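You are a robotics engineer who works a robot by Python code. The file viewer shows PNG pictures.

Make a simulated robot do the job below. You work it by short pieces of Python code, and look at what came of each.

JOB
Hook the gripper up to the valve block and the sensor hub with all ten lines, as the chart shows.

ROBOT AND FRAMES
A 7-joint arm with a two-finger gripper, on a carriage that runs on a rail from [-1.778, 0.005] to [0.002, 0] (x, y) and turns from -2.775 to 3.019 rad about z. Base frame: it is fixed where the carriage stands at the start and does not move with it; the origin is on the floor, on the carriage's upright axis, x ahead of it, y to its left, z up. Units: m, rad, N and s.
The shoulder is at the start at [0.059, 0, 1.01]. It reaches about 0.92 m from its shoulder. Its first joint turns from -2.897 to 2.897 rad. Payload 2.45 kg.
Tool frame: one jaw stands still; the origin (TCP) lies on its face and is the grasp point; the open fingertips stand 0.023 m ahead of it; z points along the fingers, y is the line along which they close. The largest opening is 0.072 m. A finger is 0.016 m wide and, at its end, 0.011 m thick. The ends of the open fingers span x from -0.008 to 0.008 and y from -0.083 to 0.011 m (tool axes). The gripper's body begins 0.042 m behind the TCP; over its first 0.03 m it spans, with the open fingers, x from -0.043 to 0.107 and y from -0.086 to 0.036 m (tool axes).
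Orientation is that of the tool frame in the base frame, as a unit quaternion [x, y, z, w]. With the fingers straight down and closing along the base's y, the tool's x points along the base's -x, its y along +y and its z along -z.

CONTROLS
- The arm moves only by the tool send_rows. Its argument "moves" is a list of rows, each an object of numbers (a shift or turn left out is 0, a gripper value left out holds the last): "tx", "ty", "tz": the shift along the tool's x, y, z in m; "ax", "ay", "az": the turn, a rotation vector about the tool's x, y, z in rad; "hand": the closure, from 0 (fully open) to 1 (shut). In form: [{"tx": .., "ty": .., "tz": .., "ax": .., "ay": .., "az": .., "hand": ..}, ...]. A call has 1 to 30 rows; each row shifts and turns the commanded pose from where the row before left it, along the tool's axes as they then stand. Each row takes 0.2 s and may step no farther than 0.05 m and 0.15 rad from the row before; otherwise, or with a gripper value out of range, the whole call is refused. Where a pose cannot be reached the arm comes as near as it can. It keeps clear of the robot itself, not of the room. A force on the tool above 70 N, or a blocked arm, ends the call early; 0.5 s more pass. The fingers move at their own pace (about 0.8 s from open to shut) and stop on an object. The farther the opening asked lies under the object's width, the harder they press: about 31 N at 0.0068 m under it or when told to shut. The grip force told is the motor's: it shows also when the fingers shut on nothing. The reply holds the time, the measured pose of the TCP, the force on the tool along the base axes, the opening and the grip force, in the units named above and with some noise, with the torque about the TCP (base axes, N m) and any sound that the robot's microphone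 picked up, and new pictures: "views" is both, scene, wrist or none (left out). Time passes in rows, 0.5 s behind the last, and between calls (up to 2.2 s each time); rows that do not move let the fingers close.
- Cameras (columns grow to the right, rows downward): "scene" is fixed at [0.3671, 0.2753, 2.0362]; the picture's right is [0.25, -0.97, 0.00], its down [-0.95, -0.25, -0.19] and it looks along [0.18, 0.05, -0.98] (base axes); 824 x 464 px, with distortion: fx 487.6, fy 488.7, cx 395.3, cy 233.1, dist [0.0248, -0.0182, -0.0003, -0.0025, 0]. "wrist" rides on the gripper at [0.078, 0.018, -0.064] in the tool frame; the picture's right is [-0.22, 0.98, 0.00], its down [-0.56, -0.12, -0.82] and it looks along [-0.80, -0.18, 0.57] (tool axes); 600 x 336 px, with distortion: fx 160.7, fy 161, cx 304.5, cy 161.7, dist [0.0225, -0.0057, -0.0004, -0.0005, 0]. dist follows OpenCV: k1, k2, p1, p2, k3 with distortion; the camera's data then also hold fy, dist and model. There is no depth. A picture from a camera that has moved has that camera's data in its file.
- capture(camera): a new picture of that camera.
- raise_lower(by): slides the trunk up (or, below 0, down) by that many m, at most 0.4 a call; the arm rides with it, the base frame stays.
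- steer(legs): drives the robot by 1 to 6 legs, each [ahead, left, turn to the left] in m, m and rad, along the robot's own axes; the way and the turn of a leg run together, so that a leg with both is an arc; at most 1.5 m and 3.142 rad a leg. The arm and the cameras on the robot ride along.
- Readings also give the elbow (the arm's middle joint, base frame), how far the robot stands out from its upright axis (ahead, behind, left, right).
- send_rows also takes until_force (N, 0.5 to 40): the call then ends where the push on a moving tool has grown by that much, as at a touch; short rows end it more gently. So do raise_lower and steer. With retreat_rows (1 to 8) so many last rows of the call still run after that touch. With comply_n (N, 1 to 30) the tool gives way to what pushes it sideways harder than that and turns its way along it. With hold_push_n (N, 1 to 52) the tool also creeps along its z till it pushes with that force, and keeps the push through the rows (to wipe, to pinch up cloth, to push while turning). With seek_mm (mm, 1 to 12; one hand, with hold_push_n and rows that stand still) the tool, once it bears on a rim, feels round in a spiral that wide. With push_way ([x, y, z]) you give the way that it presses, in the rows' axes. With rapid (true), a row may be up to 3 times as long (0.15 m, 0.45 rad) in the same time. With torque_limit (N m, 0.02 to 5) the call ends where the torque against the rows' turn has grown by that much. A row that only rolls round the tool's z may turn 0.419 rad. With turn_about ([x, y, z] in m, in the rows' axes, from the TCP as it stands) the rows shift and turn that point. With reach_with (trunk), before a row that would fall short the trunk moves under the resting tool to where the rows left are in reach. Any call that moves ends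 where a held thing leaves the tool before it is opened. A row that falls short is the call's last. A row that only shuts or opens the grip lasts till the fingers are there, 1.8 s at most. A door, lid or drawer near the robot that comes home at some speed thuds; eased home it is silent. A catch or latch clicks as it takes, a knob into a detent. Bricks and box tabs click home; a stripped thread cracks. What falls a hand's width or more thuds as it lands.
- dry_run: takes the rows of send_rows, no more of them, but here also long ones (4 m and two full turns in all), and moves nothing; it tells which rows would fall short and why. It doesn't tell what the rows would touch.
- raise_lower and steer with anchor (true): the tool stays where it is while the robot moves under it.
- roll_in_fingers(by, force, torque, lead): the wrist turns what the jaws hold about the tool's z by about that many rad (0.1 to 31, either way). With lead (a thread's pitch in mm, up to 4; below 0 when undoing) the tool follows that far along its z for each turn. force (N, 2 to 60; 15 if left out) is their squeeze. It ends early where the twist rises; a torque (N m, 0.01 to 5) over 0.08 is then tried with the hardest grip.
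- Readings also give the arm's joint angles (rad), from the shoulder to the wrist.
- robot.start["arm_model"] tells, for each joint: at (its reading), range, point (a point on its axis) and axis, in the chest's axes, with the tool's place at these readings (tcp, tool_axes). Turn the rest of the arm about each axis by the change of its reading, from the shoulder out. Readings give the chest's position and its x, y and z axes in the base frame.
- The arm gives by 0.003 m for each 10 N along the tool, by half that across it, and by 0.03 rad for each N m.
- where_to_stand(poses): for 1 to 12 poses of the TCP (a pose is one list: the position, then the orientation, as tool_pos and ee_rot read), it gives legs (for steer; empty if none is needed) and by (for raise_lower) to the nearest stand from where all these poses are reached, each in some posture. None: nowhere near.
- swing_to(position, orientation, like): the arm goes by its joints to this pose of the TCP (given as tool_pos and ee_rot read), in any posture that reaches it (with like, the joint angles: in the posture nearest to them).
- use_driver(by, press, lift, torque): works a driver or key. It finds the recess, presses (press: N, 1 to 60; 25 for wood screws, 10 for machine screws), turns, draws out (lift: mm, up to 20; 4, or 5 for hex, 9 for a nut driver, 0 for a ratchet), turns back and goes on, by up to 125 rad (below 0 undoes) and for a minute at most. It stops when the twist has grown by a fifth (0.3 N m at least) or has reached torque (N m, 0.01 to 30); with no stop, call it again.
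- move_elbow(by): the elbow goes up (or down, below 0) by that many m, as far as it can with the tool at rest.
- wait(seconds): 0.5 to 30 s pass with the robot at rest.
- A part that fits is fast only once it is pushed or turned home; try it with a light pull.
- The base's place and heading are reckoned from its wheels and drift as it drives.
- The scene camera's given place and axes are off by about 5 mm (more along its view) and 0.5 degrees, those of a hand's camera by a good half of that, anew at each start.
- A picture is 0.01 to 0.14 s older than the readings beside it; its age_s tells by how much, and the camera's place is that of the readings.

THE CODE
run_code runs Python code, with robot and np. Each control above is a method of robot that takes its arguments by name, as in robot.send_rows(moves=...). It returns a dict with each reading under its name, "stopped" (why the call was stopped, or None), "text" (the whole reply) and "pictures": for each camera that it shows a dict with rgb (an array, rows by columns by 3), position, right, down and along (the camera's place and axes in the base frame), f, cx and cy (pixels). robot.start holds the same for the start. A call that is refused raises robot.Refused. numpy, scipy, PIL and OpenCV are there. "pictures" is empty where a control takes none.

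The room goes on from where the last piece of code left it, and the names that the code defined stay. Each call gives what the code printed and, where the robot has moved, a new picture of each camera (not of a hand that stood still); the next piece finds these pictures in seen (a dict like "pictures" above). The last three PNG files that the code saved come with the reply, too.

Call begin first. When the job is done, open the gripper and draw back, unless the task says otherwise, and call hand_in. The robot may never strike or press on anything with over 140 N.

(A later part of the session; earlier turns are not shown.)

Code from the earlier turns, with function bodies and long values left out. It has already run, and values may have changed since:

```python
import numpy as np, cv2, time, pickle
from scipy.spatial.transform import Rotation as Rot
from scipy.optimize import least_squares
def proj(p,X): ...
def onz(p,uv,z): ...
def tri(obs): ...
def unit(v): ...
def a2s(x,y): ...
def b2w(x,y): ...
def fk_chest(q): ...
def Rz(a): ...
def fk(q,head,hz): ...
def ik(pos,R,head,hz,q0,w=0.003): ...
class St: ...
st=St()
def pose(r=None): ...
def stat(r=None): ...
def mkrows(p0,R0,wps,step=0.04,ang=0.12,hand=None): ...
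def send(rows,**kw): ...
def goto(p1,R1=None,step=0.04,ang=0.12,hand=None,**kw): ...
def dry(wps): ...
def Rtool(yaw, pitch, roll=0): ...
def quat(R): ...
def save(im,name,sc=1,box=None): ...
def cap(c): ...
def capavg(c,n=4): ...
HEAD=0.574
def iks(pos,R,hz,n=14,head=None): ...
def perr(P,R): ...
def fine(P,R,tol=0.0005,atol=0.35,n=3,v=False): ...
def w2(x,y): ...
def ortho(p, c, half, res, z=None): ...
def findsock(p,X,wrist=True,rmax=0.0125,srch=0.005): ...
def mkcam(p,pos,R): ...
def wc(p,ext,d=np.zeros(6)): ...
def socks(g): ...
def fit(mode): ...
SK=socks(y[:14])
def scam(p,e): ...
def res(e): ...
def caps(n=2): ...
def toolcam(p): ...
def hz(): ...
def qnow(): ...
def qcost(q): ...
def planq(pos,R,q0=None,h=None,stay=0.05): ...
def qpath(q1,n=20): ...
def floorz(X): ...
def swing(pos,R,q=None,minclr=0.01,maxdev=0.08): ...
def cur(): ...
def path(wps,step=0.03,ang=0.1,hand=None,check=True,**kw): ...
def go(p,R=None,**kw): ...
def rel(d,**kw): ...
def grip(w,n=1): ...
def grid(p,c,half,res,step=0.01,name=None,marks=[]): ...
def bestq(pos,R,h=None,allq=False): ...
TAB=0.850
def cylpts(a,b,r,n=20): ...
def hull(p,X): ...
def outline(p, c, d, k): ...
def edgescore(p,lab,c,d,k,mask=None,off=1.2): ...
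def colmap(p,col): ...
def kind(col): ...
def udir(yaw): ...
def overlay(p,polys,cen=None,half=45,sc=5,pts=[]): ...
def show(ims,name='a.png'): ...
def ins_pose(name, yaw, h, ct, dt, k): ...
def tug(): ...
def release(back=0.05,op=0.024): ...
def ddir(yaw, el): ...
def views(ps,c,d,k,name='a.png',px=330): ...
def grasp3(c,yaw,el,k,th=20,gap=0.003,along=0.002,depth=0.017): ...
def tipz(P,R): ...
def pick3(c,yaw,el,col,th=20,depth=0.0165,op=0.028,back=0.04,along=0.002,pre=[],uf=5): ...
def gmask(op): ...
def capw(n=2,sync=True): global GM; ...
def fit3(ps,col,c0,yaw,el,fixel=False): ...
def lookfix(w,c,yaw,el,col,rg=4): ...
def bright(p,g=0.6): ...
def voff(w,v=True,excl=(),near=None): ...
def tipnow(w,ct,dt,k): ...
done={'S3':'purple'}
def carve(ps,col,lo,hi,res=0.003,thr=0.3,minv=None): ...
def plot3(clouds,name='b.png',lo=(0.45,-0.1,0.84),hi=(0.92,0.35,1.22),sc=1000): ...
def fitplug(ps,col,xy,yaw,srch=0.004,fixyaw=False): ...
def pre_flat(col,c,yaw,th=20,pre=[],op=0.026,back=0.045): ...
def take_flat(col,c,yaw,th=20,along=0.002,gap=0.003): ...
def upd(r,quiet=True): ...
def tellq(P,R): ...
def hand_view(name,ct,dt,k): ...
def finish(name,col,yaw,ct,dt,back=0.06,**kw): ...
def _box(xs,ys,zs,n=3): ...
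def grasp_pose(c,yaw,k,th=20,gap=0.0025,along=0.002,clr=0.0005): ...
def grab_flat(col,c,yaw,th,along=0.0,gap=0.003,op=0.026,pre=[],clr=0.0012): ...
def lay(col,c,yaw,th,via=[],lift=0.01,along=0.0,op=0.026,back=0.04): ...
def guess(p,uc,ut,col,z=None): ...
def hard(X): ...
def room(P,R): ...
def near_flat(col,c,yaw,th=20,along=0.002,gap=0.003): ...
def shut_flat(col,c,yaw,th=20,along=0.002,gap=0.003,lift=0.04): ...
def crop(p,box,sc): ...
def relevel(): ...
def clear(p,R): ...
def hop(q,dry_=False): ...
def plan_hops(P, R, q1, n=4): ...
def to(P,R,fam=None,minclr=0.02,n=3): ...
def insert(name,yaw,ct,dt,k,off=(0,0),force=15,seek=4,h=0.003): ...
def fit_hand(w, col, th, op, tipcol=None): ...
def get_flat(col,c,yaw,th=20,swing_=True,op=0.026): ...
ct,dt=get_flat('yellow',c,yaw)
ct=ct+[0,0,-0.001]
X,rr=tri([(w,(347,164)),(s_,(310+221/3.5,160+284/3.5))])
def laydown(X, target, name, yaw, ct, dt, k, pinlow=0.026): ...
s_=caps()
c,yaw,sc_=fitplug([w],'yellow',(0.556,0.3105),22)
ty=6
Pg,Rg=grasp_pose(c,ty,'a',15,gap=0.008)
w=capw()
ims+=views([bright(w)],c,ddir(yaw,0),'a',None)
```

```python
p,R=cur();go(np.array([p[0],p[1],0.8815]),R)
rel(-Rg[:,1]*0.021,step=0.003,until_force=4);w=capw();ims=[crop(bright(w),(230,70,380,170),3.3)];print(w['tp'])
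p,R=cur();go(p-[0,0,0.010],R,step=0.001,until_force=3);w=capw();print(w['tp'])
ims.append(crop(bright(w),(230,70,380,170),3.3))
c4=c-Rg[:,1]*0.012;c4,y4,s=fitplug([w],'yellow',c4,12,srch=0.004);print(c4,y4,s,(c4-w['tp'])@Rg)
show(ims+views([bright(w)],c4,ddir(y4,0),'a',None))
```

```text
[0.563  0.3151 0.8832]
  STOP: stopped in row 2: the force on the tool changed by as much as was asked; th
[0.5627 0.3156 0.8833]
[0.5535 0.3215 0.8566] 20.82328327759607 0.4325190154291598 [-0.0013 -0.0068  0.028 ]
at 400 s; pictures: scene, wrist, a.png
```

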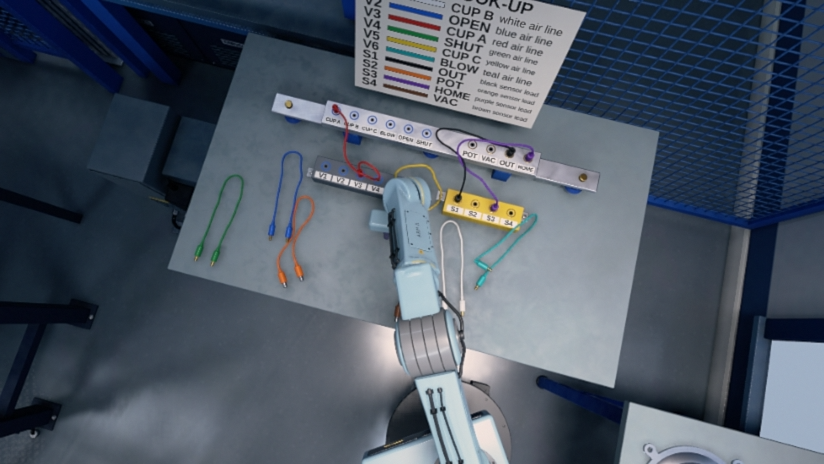

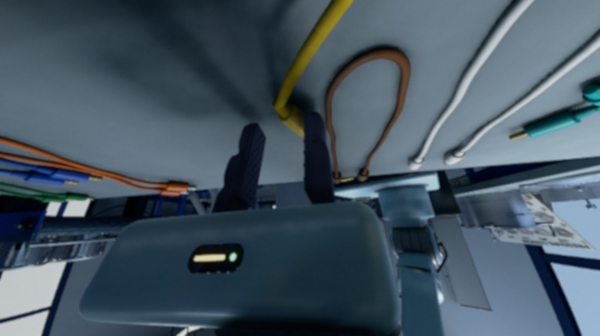

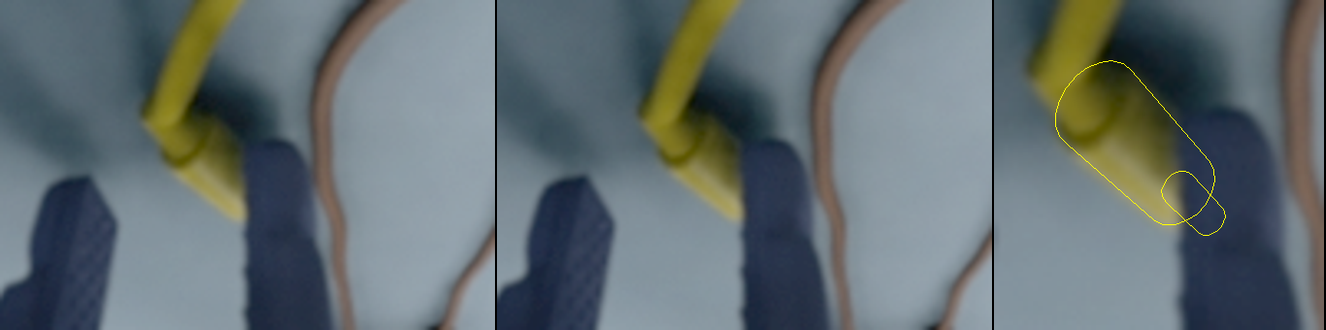

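```python
rel(Rg[:,1]*0.009+[0,0,0.0005]);w=capw();p,R=cur();go(np.array([p[0]-0.001,p[1],0.8795]),R,step=0.002,until_force=3);w=capw();print(w['tp'])
rel(-Rg[:,1]*0.014,step=0.002,until_force=4);w=capw();ims=[crop(bright(w),(230,70,380,170),3.3)];print(w['tp'])
p,R=cur();go(p-[0,0,0.008],R,step=0.001,until_force=3);w=capw();print(w['tp'])
ims.append(crop(bright(w),(230,70,380,170),3.3))
c4=w['tp']+Rg@np.array([0,-0.008,0.019]);c4,y4,s=fitplug([w],'yellow',c4,12,srch=0.004);print(c4,y4,s,(c4-w['tp'])@Rg)
show(ims+views([bright(w)],c4,ddir(y4,0),'a',None))
```

```text
[0.5619 0.3064 0.8793]
[0.5612 0.3203 0.8789]
  STOP: stopped in row 6: the force on the tool changed by as much as was asked; th
[0.561  0.3208 0.8745]
[0.5526 0.3281 0.8566] 13.722977160128886 0.41297684724503575 [-0.0027 -0.0081  0.0193]
at 406 s; pictures: scene, wrist, a.png
```

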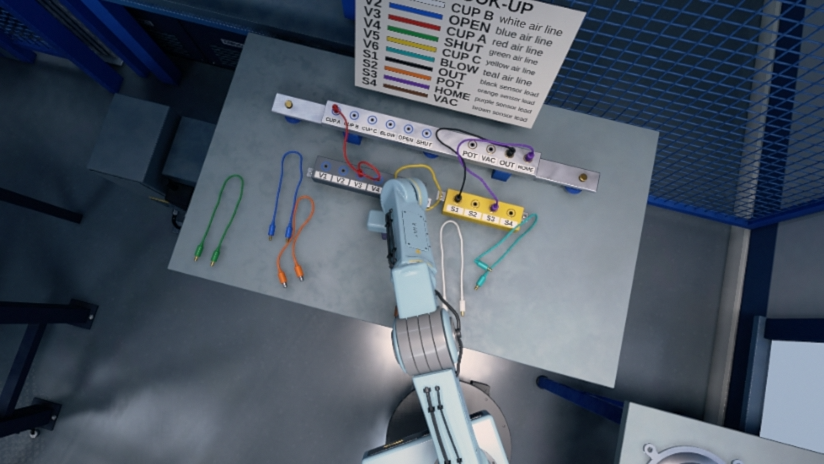

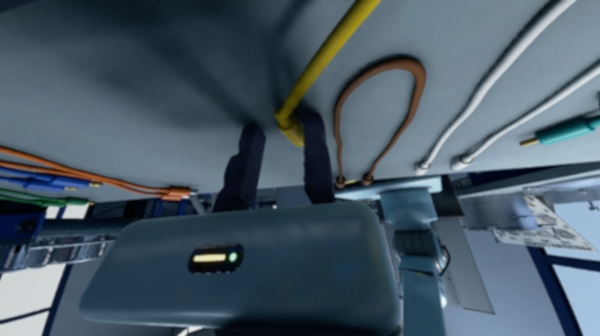

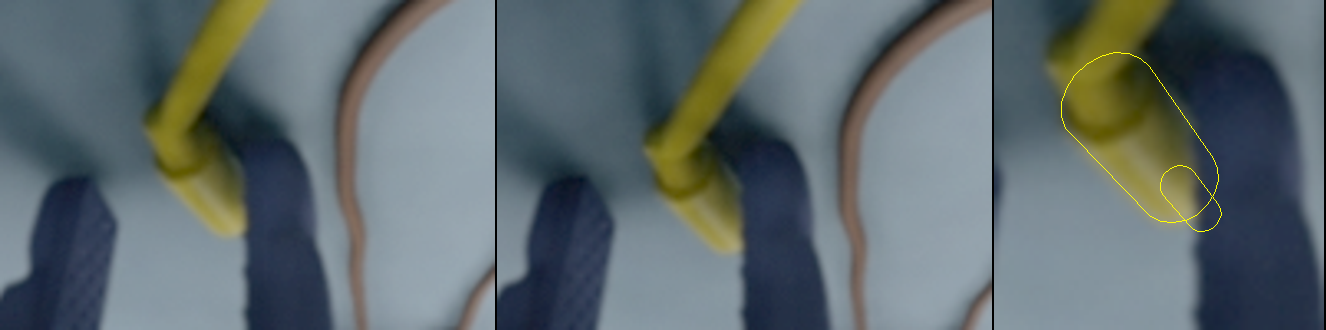

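```python
rel([0,0,0.0005]);grip(0);op=st.last['opening'];rel([-0.01,0,0.05]);w=capw()
ct,dt=fit_hand(w,'yellow',15,op);print(ct,op)
ims=views([toolcam(bright(w))],ct,dt,'a',None)
path([((0.52,0.33,0.98),Rtool(8,95))]);capw(1)
to((0.57,0.36,1.04),Rtool(0,15),'pos');stat();w=capw();s_=caps(1)
ct,dt=fit_hand(w,'yellow',15,op);print(ct,op)
show(ims+views([toolcam(bright(w))],ct,dt,'a',None)+[crop(s_,(320,120,470,260),3)])
```

```text
in hand: along 3.5 0.44
[-0.0034 -0.0062  0.0197] 0.0124
t 415.3 p [0.5704 0.3615 1.0399] z [ 0.967 -0.002 -0.255] x [0.255 0.001 0.967] F [-0.5, 0.0, -0.1] M [-0.03, 0.03, -0.02] op 0.0124 31.0 q [-0.218, 0.579, -0.045, 1.932, -2.402, 1.033, -0.808]
  in hand: along -4.0 0.28
[ 0.0039 -0.0062  0.0178] 0.0124
at 415 s; pictures: scene, wrist, a.png
```

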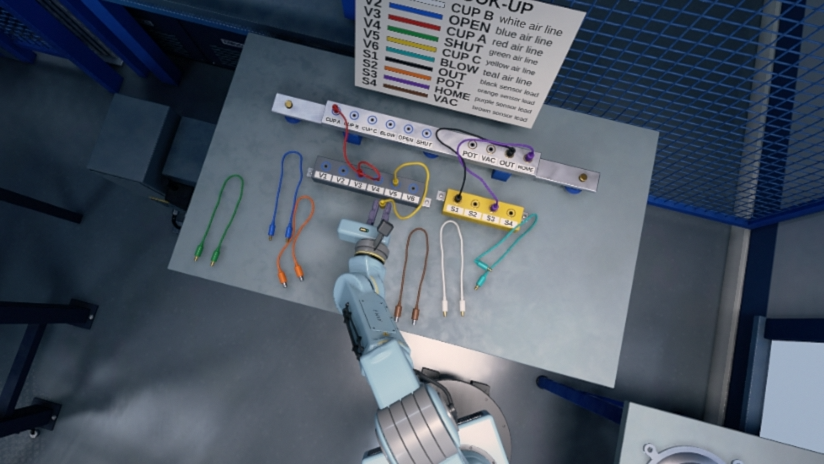

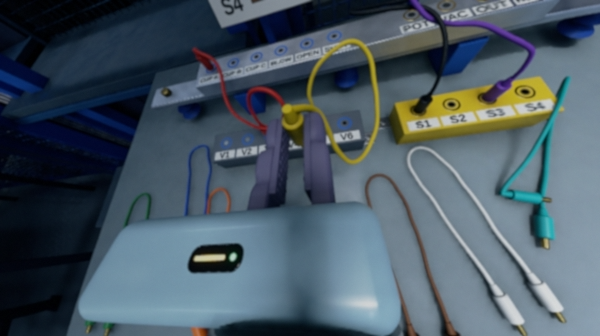

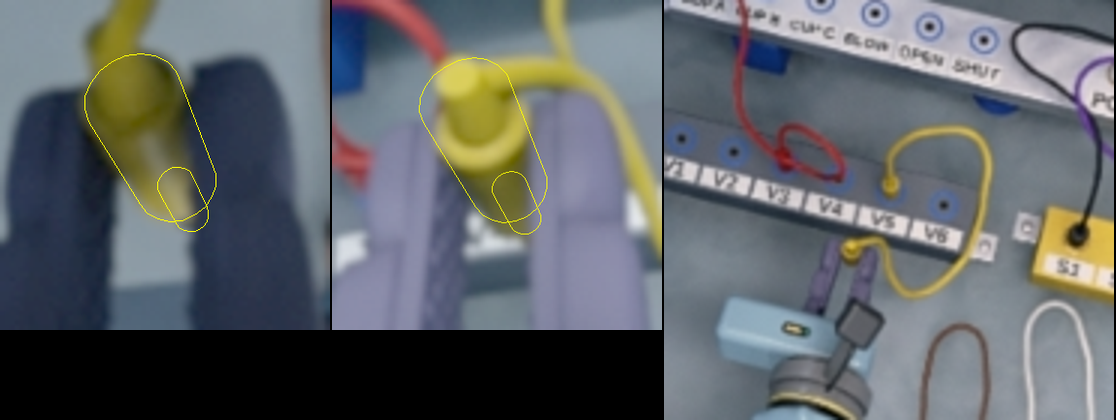

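```python
ct=np.array([-0.003,-0.0062,0.0192])
Ph,Rh=ins_pose('CUPC',10,0.015,ct,dt,'a');print(Ph,room(*ins_pose('CUPC',10,-0.013,ct,dt,'a')))
wps=[((0.63,0.42,1.08),Rtool(5,15)),((0.74,0.44,1.07),Rh),(Ph+[-0.005,0,0.02],Rh),(Ph,Rh)]
print(dry(wps+[ins_pose('CUPC',10,-0.015,ct,dt,'a')]))
path(wps,step=0.015,until_force=6);stat();w=capw();s_=caps(1)
show([crop(w,(150,30,450,210),2.5),crop(s_,(300,80,450,220),3.5)]+views([toolcam(bright(w))],ct,dt,'a',None))
```

```text
[0.7819 0.4414 0.9971] {'cam': (0.201, [0.732, 0.402, 1.051]), 'body': (0.068, [0.703, 0.515, 0.958]), 'wrist': (0.024, [0.686, 0.439, 0.95])}
every row is in reach
t 427.2 p [0.78   0.4381 0.9967] z [ 0.95   0.168 -0.264] x [0.261 0.042 0.964] F [1.7, -0.3, 0.8] M [-0.02, 0.04, 0.04] op 0.0124 30.9 q [-0.019, 1.058, -0.002, 1.038, -2.211, 0.536, -1.037]
at 427 s; pictures: scene, wrist, a.png
```

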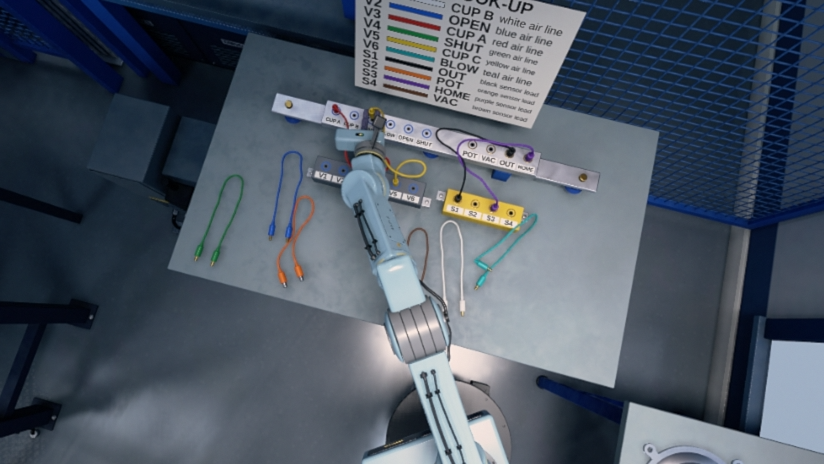

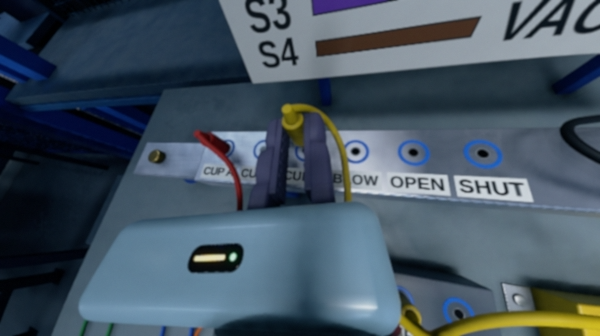

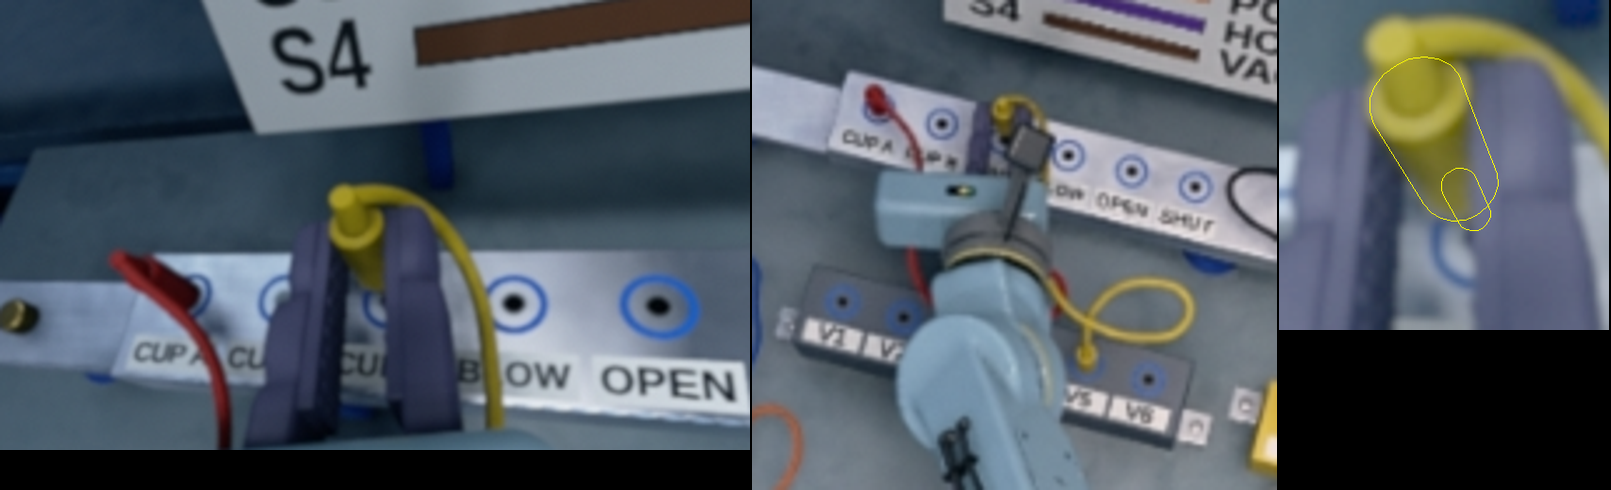

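```python
def back_off(y,z=1.08,yaw=5):
    p,R=cur();path([p+[-0.04,-0.005,0.05],((0.56,y,z),Rtool(yaw,20))],step=0.02,until_force=6)
if finish('CUPC','yellow',10,ct,dt,back=0.05): back_off(0.38)
w=capw();s_=caps()
show([crop(w,(150,0,450,180),2.5),crop(s_,(300,80,450,220),3.5)])
```

```text
seen: [('BLOW', [-0.2, -0.8]), ('OPEN', [-0.3, -0.9]), ('SHUT', [-0.4, -0.8])]
  err [-0.7 -0.9 -1.4] F [0.0, -0.3, 0.3]
  STOP: stopped in row 5: it sank and bears again, or is held from two sides; the c
   ['mean force: [-0.06, -1.69, 7.14]', 'the tool went since the first touch: [0.0001, -0.0006, -0.0053]']
  pin from [0.1 1.5 2.3] to [-0.3 -1.4 -8.2] lean 0.7
  NOT SEATED
t 431.9 p [0.781  0.4393 0.9741] z [ 0.949  0.187 -0.255] x [0.253 0.037 0.967] F [-0.8, -1.0, 3.2] M [-0.02, 0.19, 0.03] op 0.0124 30.9 q [-0.014, 1.096, 0.002, 1.035, -2.313, 0.546, -0.935]
at 432 s; pictures: scene, wrist, a.png
```

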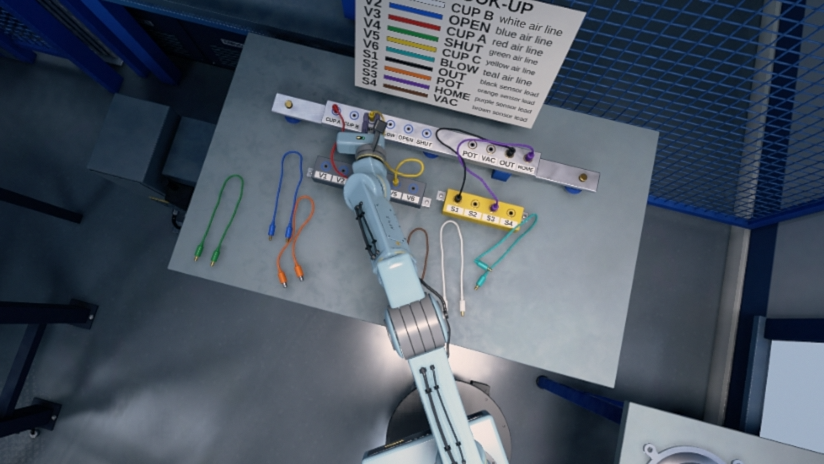

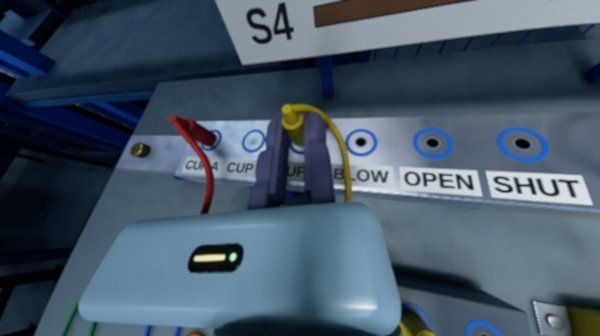

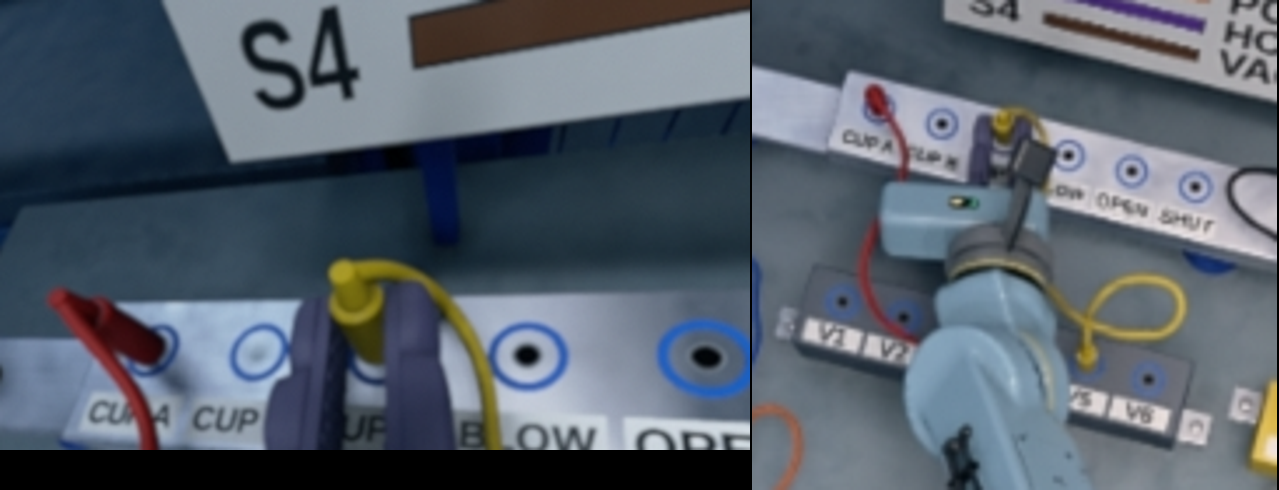

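```python
def pivot(R1,ct,dz=0,**kw):
    w=capw();g=w['tp']+w['tR']@ct+[0,0,dz];p0,R0=cur();rv=Rot.from_matrix(R0.T@R1).as_rotvec();n=max(1,int(np.linalg.norm(rv)/0.04)+1)
    g0=p0+R0@ct;wps=[]
    for i in range(1,n+1):
        Ri=R0@Rot.from_rotvec(rv*i/n).as_matrix();wps.append((g0+(g-g0)*i/n-Ri@ct,Ri))
    return path(wps,**kw)
def push(name,ct,dt,k,force=15,seek=2):
    r=upd(robot.send_rows(moves=[{}]*5,hold_push_n=force,seek_mm=seek,push_way=[float(v) for v in dt]));st.cmd=None
    print('  ',[l for l in r['text'].split('\n') if 'since' in l or 'mean force:' in l or 'moment' in l])
    w=capw();t1=tipnow(w,ct,dt,k)-SK[name];print('  pin',(t1*1e3).round(1),'lean',round(np.degrees(np.arccos(-(w['tR']@dt)[2])),1))
    return 'snap' in r['text']
tipt=ct+dt*0.02
pivot(Rtool(16,17.5),tipt,dz=0.001,until_force=8);r=upd(robot.wait(seconds=0.6));stat();print(r.get('mean force'))
ok=push('CUPC',ct,dt,'a')
```

```text
t 433.5 p [0.784  0.4396 0.9752] z [ 0.918  0.261 -0.298] x [0.286 0.084 0.955] F [-2.1, 0.1, -0.8] M [-0.04, 0.04, 0.0] op 0.0124 30.8 q [0.03, 1.079, 0.044, 1.045, -2.377, 0.438, -0.901]
[-2.02, -0.24, -0.4]
  STOP: stopped in row 5: it sank and bears again, or is held from two sides; the c
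  >> heard: snap
   ['mean force: [-1.65, 1.31, 7.95]', 'moment: [0.0, 0.0, -0.01]', 'the tool went since the first touch: [-0.0007, -0.0007, -0.0045]']
  pin [ -0.8  -0.9 -13.1] lean 1.2
at 448 s; pictures: scene, wrist
```

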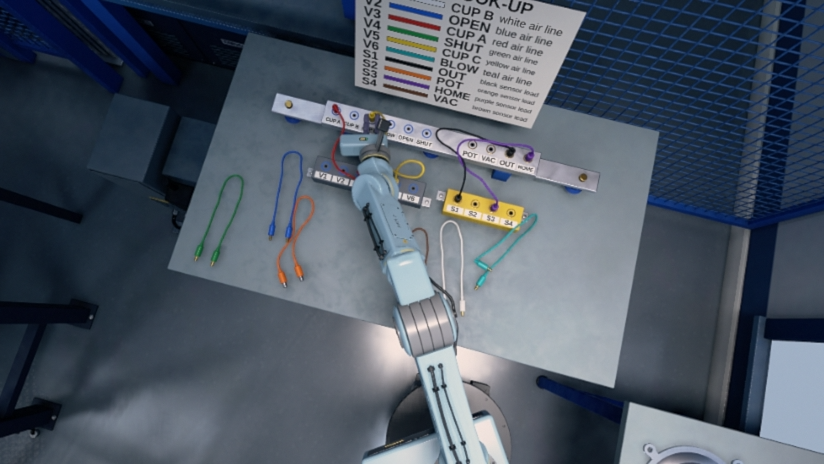

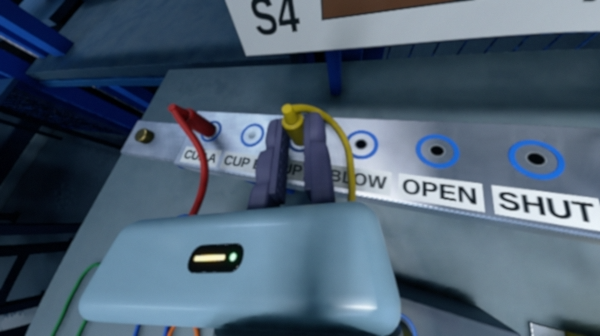

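```python
if tug(): release(0.05);done['CUPC']='yellow';back_off(0.40,z=1.02)
w=capw();s_=caps()
show([crop(w,(150,0,450,180),3),crop(s_,(300,80,450,220),3.8)])
```

```text
STOP: stopped in row 6: the force on the tool changed by as much as was asked; th
  tug: rose 0.1 F [-3.1, -1.1, 0.0] held
at 461 s; pictures: scene, wrist, a.png
```

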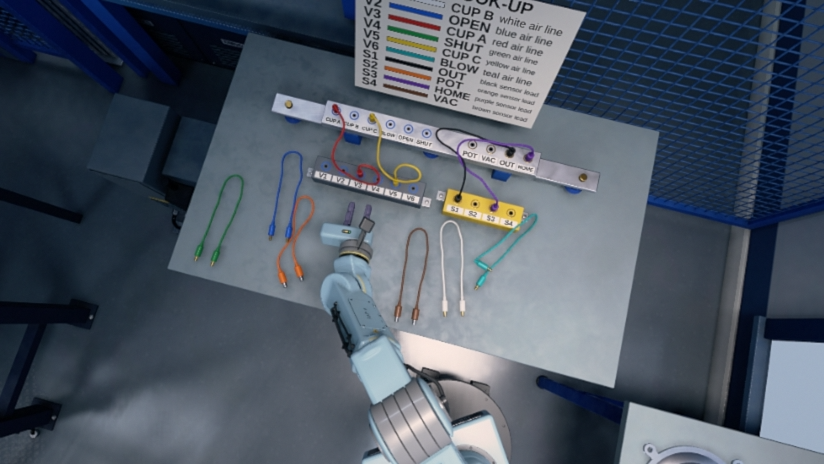

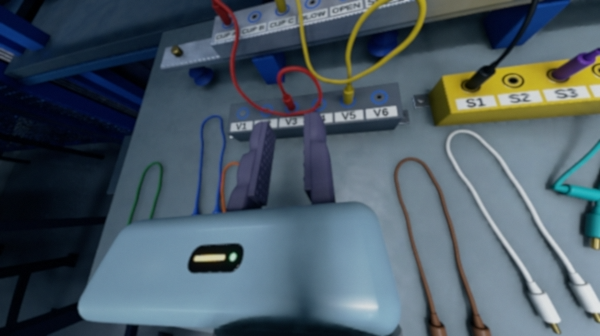

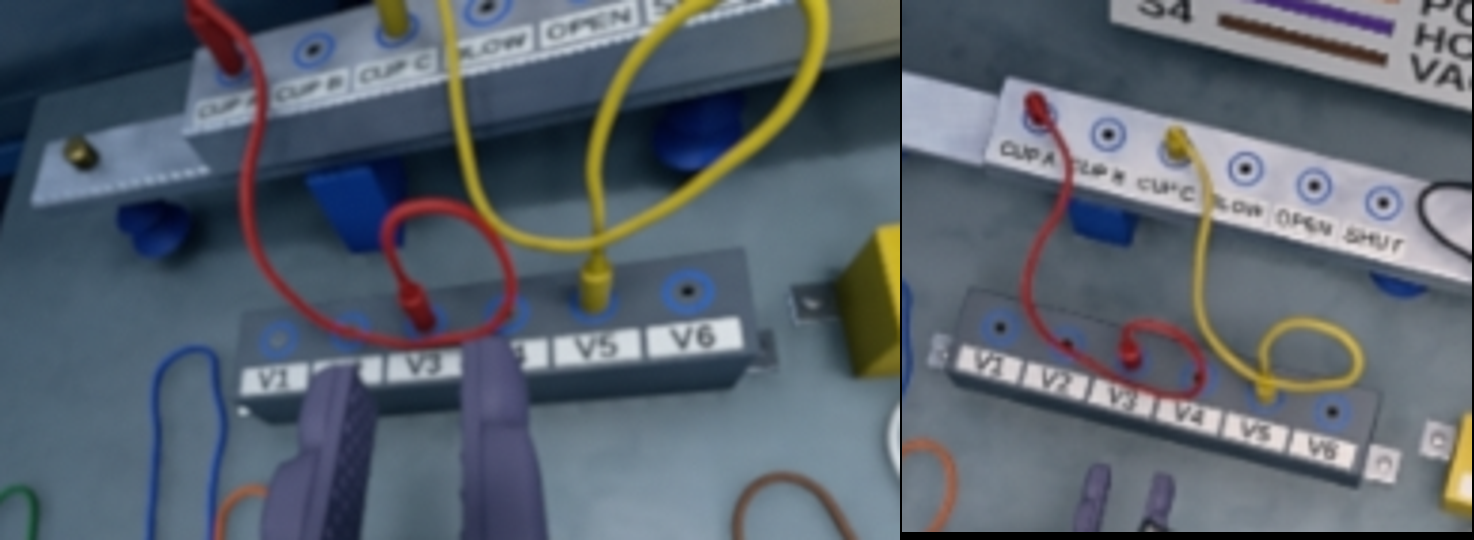

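```python
def hard(X):
    X=np.atleast_2d(X);f=np.full(len(X),0.85)
    f[(X[:,0]>0.642)&(X[:,0]<0.703)&(((X[:,1]>0.045)&(X[:,1]<0.24))|((X[:,1]>0.288)&(X[:,1]<0.57)))]=0.89
    f[(X[:,0]>0.762)&(X[:,0]<0.825)&(X[:,1]>-0.09)&(X[:,1]<0.70)]=0.95
    for n in done: f[np.linalg.norm(X[:,:2]-SK[n][:2],axis=1)<0.012]=SK[n][2]+(0.062 if SK[n][0]<.7 else 0.04)
    return f
c,yaw,sc_=fitplug([s_],'white',(0.423,0.176),15);print(c,yaw,sc_);ims=views([s_],c,ddir(yaw,0),'a',None)
to((0.41,0.16,0.95),Rtool(15,65));w=capw();c,yaw,sc_=fitplug([w],'white',c,yaw);print(c,yaw,sc_);ims+=views([w],c,ddir(yaw,0),'a',None)
Pg,Rg=grasp_pose(c,yaw,'a');to(Pg+[0,0,0.09],Rg,'neg')
w,c2,y2=pre_flat('white',c,yaw);ims+=views([w],c,ddir(yaw,0),'a',None);show(ims)
```

```text
[0.4257 0.1753 0.8566] 13.601055142445682 0.28108042329549787
[0.4246 0.1751 0.8566] 15.588856629278093 0.3308881286531687
  wrist fit [-2.5 -0.2  0. ] 0.3 0.28
at 470 s; pictures: scene, wrist, a.png
```

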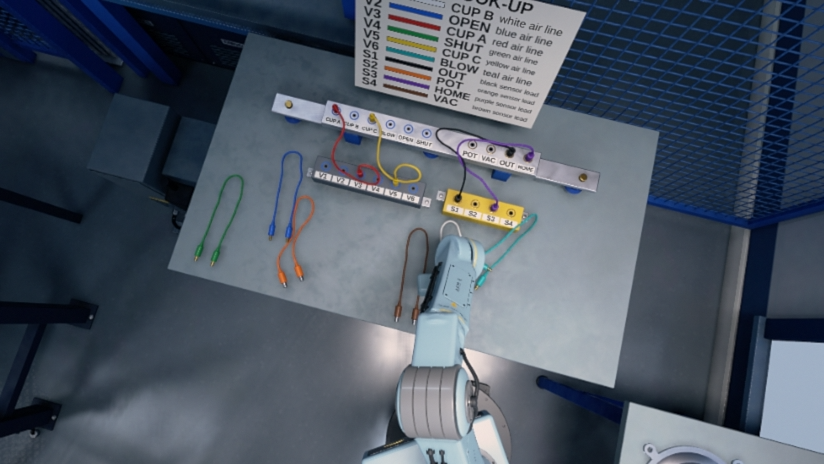

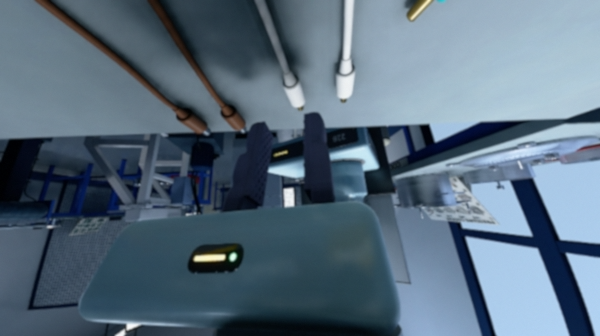

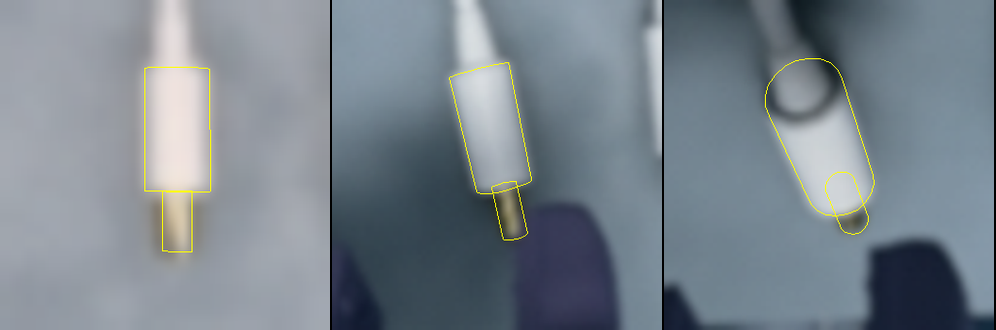

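```python
c=(2*c+c2)/3
go(grasp_pose(c,yaw,'a')[0]-Rg[:,2]*0.012,Rg,step=0.01,until_force=5);capw()
ct,dt,ims=shut_flat('white',c,yaw)
path([((0.45,0.17,1.0),Rtool(10,100)),((0.46,0.17,1.14),Rtool(5,90))]);capw(1)
to((0.50,0.20,1.19),Rtool(-20,20),'pos');upd(robot.wait(seconds=2));stat();w=capw(1);s_=caps(1)
show(ims+[crop(s_,(380,160,530,320),3)])
```

```text
STOP: stopped in row 7: the force on the tool changed by as much as was asked; th
  touch dz 1.0
  op 0.0126 0.0126 ct [-0.0019 -0.0063  0.0196]
Traceback (most recent call last):
  File "code84", line 6, in <module>
    to((0.50,0.20,1.19),Rtool(-20,20),'pos');upd(robot.wait(seconds=2));stat();w=capw(1);s_=caps(1)
    ~~^^^^^^^^^^^^^^^^^^^^^^^^^^^^^^^^^^^^^^
  File "code50", line 24, in to
    r=hop(q)
  File "code50", line 3, in hop
    P,R,_=fk(q,HEAD,hz());r=upd(robot.swing_to(position=P.tolist(),orientation=quat(R),like=[float(v) for v in q]));st.cmd=None;return r
                                ~~~~~~~~~~~~~~^^^^^^^^^^^^^^^^^^^^^^^^^^^^^^^^^^^^^^^^^^^^^^^^^^^^^^^^^^^^^^^^^^^^
Refused: it found no way there; nothing moved
at 483 s; pictures: scene, wrist
```

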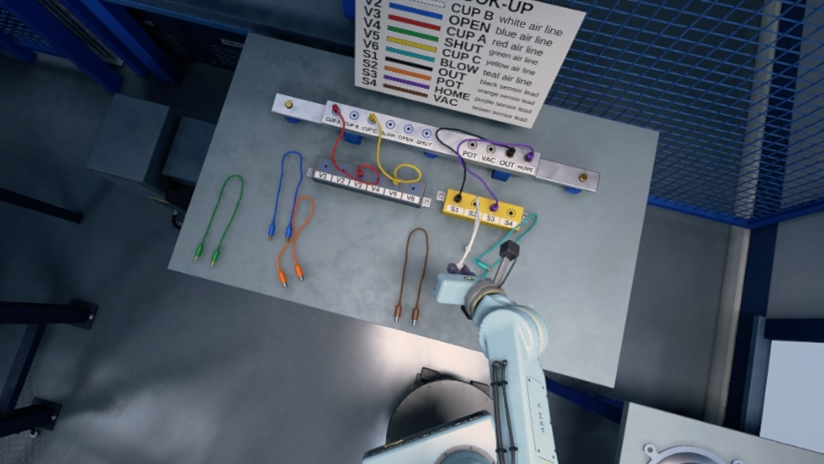

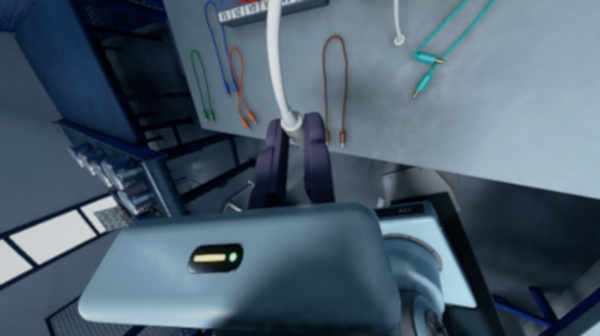

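```python
stat();print(hz())
P=np.array([0.50,0.20,1.19]);R=Rtool(-20,20);L=tellq(P,R)
for q in plan_hops(P,R,L[0][1],3): p,Rr,_=fk(q,HEAD,hz());print(q.round(2),p.round(3),Rr[:,2].round(2))
P=np.array([0.50,0.35,1.19]);L=tellq(P,R);print(dry([(P,R)]))
```

```text
t 482.6 p [0.4747 0.1793 1.1577] z [ 0.487  0.415 -0.769] x [ 0.855 -0.047  0.516] F [0.7, -0.1, -0.2] M [0.01, 0.03, 0.02] op 0.0126 31.1 q [-0.234, 0.002, -0.599, 2.051, -2.351, -0.635, -0.154]
1.0085
0.01 [-0.08  0.1   0.01  2.08 -1.87  1.08 -1.34] clr 0.282 [([0.51, 0.21, 1.18], [0.7, 0.4, -0.6]), ([0.53, 0.23, 1.2], [0.9, 0.2, -0.4]), ([0.53, 0.22, 1.2], [0.9, -0.0, -0.3])]
0.99 [-1.21  0.84 -1.8   2.08 -2.45 -0.2   0.26] clr 0.195 [([0.51, 0.17, 1.09], [0.5, 0.2, -0.8]), ([0.52, 0.16, 1.07], [0.6, -0.0, -0.8]), ([0.53, 0.17, 1.1], [0.7, -0.2, -0.6])]
[-0.16 -0.06 -0.4   2.2  -2.2  -0.06 -0.56] [0.483 0.186 1.168] [ 0.76  0.32 -0.57]
[-0.13 -0.02 -0.19  2.22 -2.03  0.51 -0.95] [0.492 0.193 1.179] [ 0.91  0.04 -0.42]
[-0.08  0.1   0.01  2.08 -1.87  1.08 -1.34] [0.5  0.2  1.19] [ 0.88 -0.32 -0.34]
0.01 [-0.33  0.34  0.01  1.74 -1.78  1.35 -1.53] clr 0.282 [([0.53, 0.25, 1.2], [0.8, 0.4, -0.5]), ([0.55, 0.31, 1.22], [0.9, 0.2, -0.3]), ([0.54, 0.33, 1.22], [1.0, -0.0, -0.3])]
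0.25 [-0.68  0.37 -0.45  1.74 -1.6   1.17 -1.51] clr 0.282 [([0.53, 0.25, 1.19], [0.7, 0.4, -0.5]), ([0.56, 0.3, 1.22], [0.9, 0.2, -0.4]), ([0.55, 0.33, 1.22], [1.0, -0.0, -0.3])]
0.98 [-1.19  1.1  -1.78  1.74 -2.47 -0.63  0.76] clr 0.197 [([0.52, 0.19, 1.09], [0.5, 0.2, -0.9]), ([0.55, 0.2, 1.07], [0.5, -0.1, -0.9]), ([0.55, 0.25, 1.11], [0.7, -0.3, -0.7])]
every row is in reach
at 485 s; pictures: scene, wrist
```

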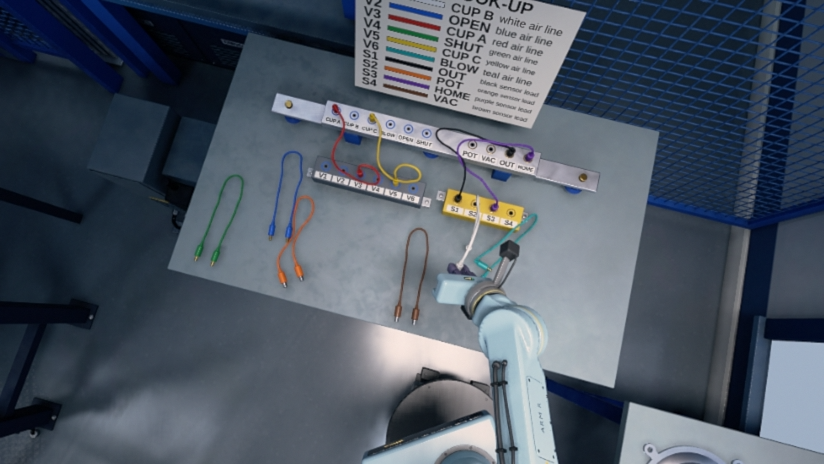

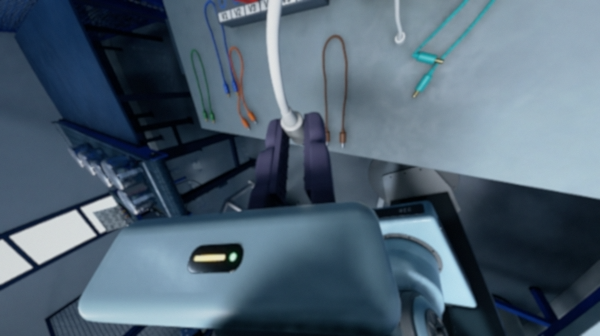

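```python
capw(1)
path([((0.47,0.22,1.20),Rtool(15,35)),((0.48,0.35,1.20),Rtool(-10,20)),((0.47,0.52,1.17),Rtool(-10,20))],step=0.02,ang=0.08);upd(robot.wait(seconds=4));stat();w=capw(1);s_=caps(1)
show([crop(s_,(260,160,410,320),3.5),crop(w,(200,0,600,300),1.8)])
```

```text
t 495.8 p [0.4687 0.5205 1.1691] z [ 0.925 -0.158 -0.345] x [ 0.34  -0.06   0.938] F [-0.6, -0.6, -0.2] M [0.01, 0.02, 0.02] op 0.0126 31.3 q [1.967, -1.267, 1.351, 1.365, -2.262, -0.915, 0.935]
at 496 s; pictures: scene, wrist, a.png
```

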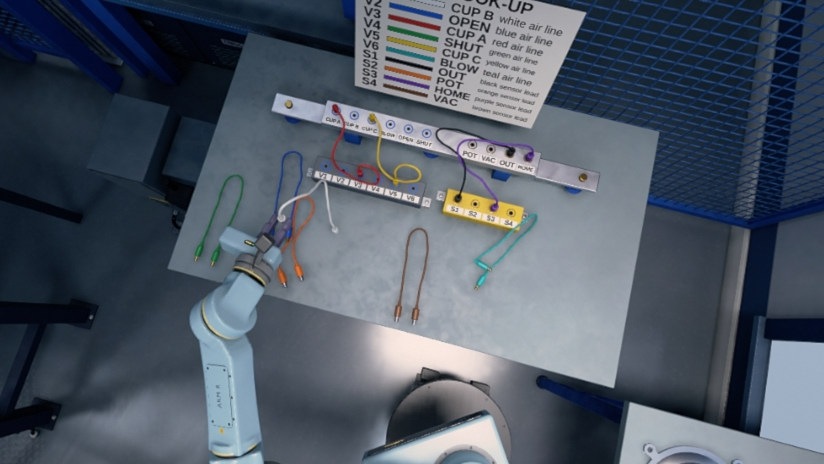

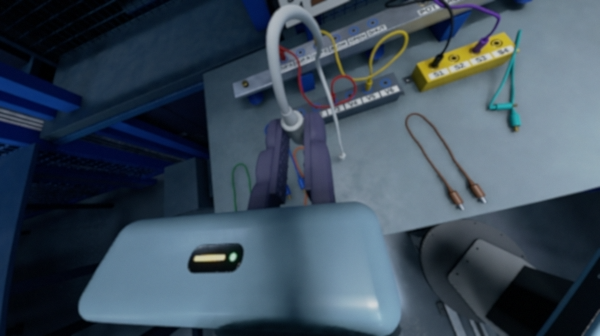

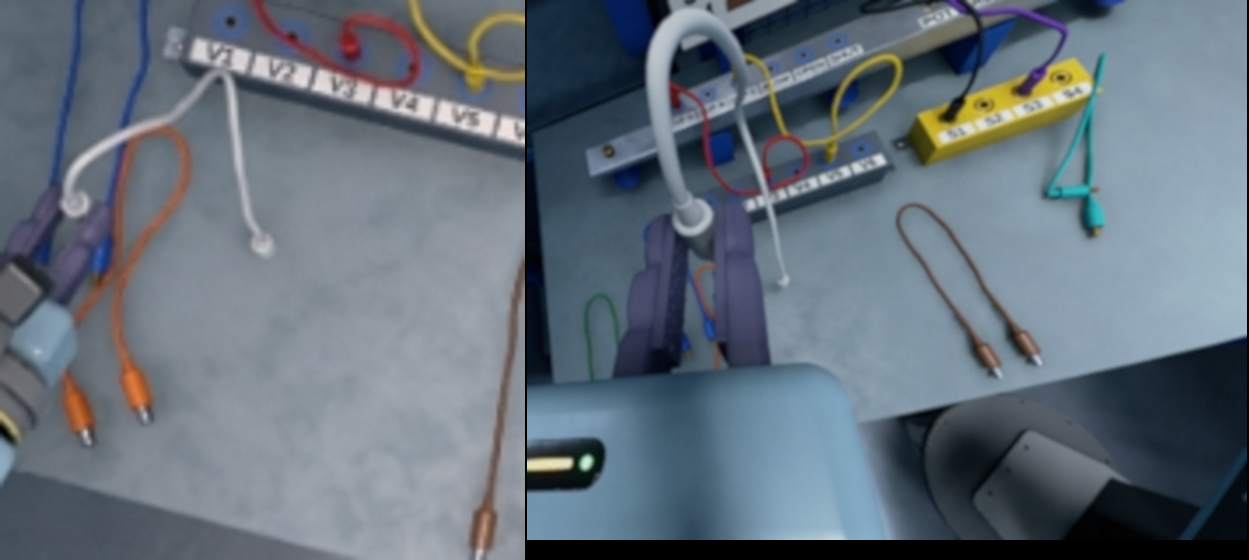

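```python
print(st.last['elbow'])
P=np.array([0.49,0.36,1.20]);R=Rtool(-10,20);L=tellq(P,R)
for n in (6,):
    for q in plan_hops(P,R,L[0][1],n): p,Rr,pts=fk(q,HEAD,hz());print(q.round(2),p.round(3),Rr[:,2].round(2),Rr[:,0].round(2),pts[3].round(2))
```

```text
[0.0192, 0.4188, 1.1352]
0.01 [-0.34  0.28  0.01  1.81 -1.79  1.17 -1.5 ] clr 0.303 [([0.26, 0.5, 1.48], [0.9, 0.5, 0.1]), ([0.29, 0.31, 1.6], [0.8, 0.4, 0.4]), ([0.47, 0.27, 1.46], [1.0, 0.1, 0.1])]
0.96 [-1.27  0.98 -1.74  1.81 -2.47 -0.45  0.54] clr 0.256 [([0.27, 0.29, 1.56], [1.0, 0.3, -0.0]), ([0.51, 0.09, 1.43], [0.9, 0.4, -0.3]), ([0.61, 0.2, 1.16], [0.7, 0.1, -0.7])]
[ 1.89 -1.26  1.35  1.61 -2.13 -0.52  0.56] [0.472 0.494 1.174] [ 0.97 -0.01 -0.22] [ 0.22 -0.06  0.97] [-0.01  0.41  1.14]
[ 1.84 -1.18  1.43  1.77 -2.01 -0.16  0.21] [0.476 0.467 1.18 ] [ 0.99  0.06 -0.09] [ 0.09 -0.09  0.99] [-0.03  0.4   1.16]
[ 0.29  0.26  0.58  1.87 -2.1   0.21 -0.34] [0.479 0.44  1.185] [ 0.66  0.61 -0.44] [ 0.73 -0.38  0.57] [0.18 0.09 1.39]
[ 0.11  0.23  0.44  1.9  -1.97  0.54 -0.67] [0.483 0.413 1.19 ] [ 0.83  0.39 -0.4 ] [ 0.55 -0.42  0.73] [0.15 0.1  1.39]
[-0.11  0.23  0.24  1.88 -1.86  0.86 -1.05] [0.487 0.387 1.195] [ 0.92  0.13 -0.37] [ 0.39 -0.31  0.86] [0.14 0.12 1.39]
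[-0.34  0.28  0.01  1.81 -1.79  1.17 -1.5 ] [0.49 0.36 1.2 ] [ 0.93 -0.16 -0.34] [ 0.34 -0.06  0.94] [0.14 0.15 1.39]
at 496 s; pictures: none, as the robot has not moved
```

```python
q=qnow();Q=[];p0,R0=pose()
for i,q2 in enumerate([-1.0,-0.7,-0.4,-0.25]):
    t=(i+1)/4;pt=p0+(np.array([0.47,0.36,1.22])-p0)*t;qp=q.copy()
    def f(v):
        a,b,_=fk(v,HEAD,hz());return np.r_[(a-pt)*30,Rot.from_matrix(b@R0.T).as_rotvec()*1.0,(v[1]-q2)*20,(v-qp)*0.3,3*max(0,abs(v[4])-2.6),3*max(0,abs(v[2])-2.3),3*max(0,abs(v[0])-2.6)]
    q=least_squares(f,q).x;Q.append(q);p,Rr,pts=fk(q,HEAD,hz());print(q.round(2),p.round(3),Rr[:,2].round(2),Rr[:,0].round(2),pts[3].round(2))
qf=L[0][1]
for t in np.linspace(0,1,7): p,Rr,pts=fk(q+(qf-q)*t,HEAD,hz());print('  ',p.round(3),Rr[:,2].round(2),Rr[:,0].round(2))
```

```text
[ 1.91 -1.    1.57  1.48 -2.6  -0.76  0.96] [0.469 0.48  1.182] [ 0.89 -0.11 -0.44] [ 0.44 -0.07  0.9 ] [0.01 0.37 1.23]
[ 1.88 -0.7   1.7   1.65 -2.61 -0.56  0.69] [0.469 0.44  1.195] [ 0.82  0.11 -0.56] [ 0.57 -0.09  0.82] [0.02 0.3  1.31]
[ 1.85 -0.4   1.8   1.87 -2.61 -0.15  0.24] [0.47  0.399 1.207] [ 0.81  0.34 -0.48] [ 0.53 -0.08  0.84] [0.04 0.2  1.38]
[ 1.84 -0.25  1.93  2.04 -2.22  0.46 -0.57] [0.47  0.359 1.22 ] [ 0.94  0.25 -0.23] [ 0.27 -0.14  0.95] [0.05 0.15 1.4 ]
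   [0.47  0.359 1.22 ] [ 0.94  0.25 -0.23] [ 0.27 -0.14  0.95]
   [0.459 0.342 1.286] [ 0.97  0.23 -0.12] [ 0.17 -0.24  0.96]
   [0.464 0.319 1.316] [ 0.98  0.18 -0.09] [ 0.14 -0.31  0.94]
   [0.482 0.306 1.31 ] [ 0.98  0.11 -0.14] [ 0.17 -0.34  0.93]
   [0.499 0.311 1.278] [ 0.97  0.03 -0.23] [ 0.23 -0.3   0.93]
   [0.504 0.331 1.235] [ 0.95 -0.06 -0.31] [ 0.3  -0.2   0.93]
   [0.49 0.36 1.2 ] [ 0.93 -0.16 -0.34] [ 0.34 -0.06  0.94]
at 496 s; pictures: none, as the robot has not moved
```

```python
for q in Q+[qf]:
    r=hop(q);print(qnow().round(2),r['wrist_force'],r['opening'])
capw(1)
to((0.45,0.53,1.17),Rtool(-10,20),'pos',n=1);upd(robot.wait(seconds=4));stat();w=capw(1);s_=caps(1)
show([crop(s_,(260,160,410,320),3.5),crop(w,(200,0,600,300),1.8)])
```

```text
[ 1.92 -1.04  1.52  1.48 -2.5  -0.78  0.9 ] [-0.1, -0.3, 0.1] 0.0126
[ 1.88 -0.74  1.65  1.65 -2.49 -0.58  0.61] [-0.3, 0.0, 0.3] 0.0126
[ 1.85 -0.41  1.8   1.87 -2.56 -0.16  0.2 ] [-0.1, -0.4, -0.3] 0.0126
[ 1.81 -0.27  1.88  2.03 -2.24  0.42 -0.52] [-0.7, 0.1, 0.2] 0.0126
[-0.35  0.27  0.    1.8  -1.78  1.17 -1.5 ] [-0.8, -0.1, -0.9] 0.0126
t 517.7 p [0.4503 0.53   1.17  ] z [ 0.926 -0.167 -0.338] x [ 0.333 -0.058  0.941] F [0.3, 0.3, -0.5] M [0.04, 0.03, 0.0] op 0.0126 30.8 q [-0.581, 0.606, 0.003, 1.356, -1.747, 1.463, -1.688]
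at 519 s; pictures: scene, wrist, a.png
```

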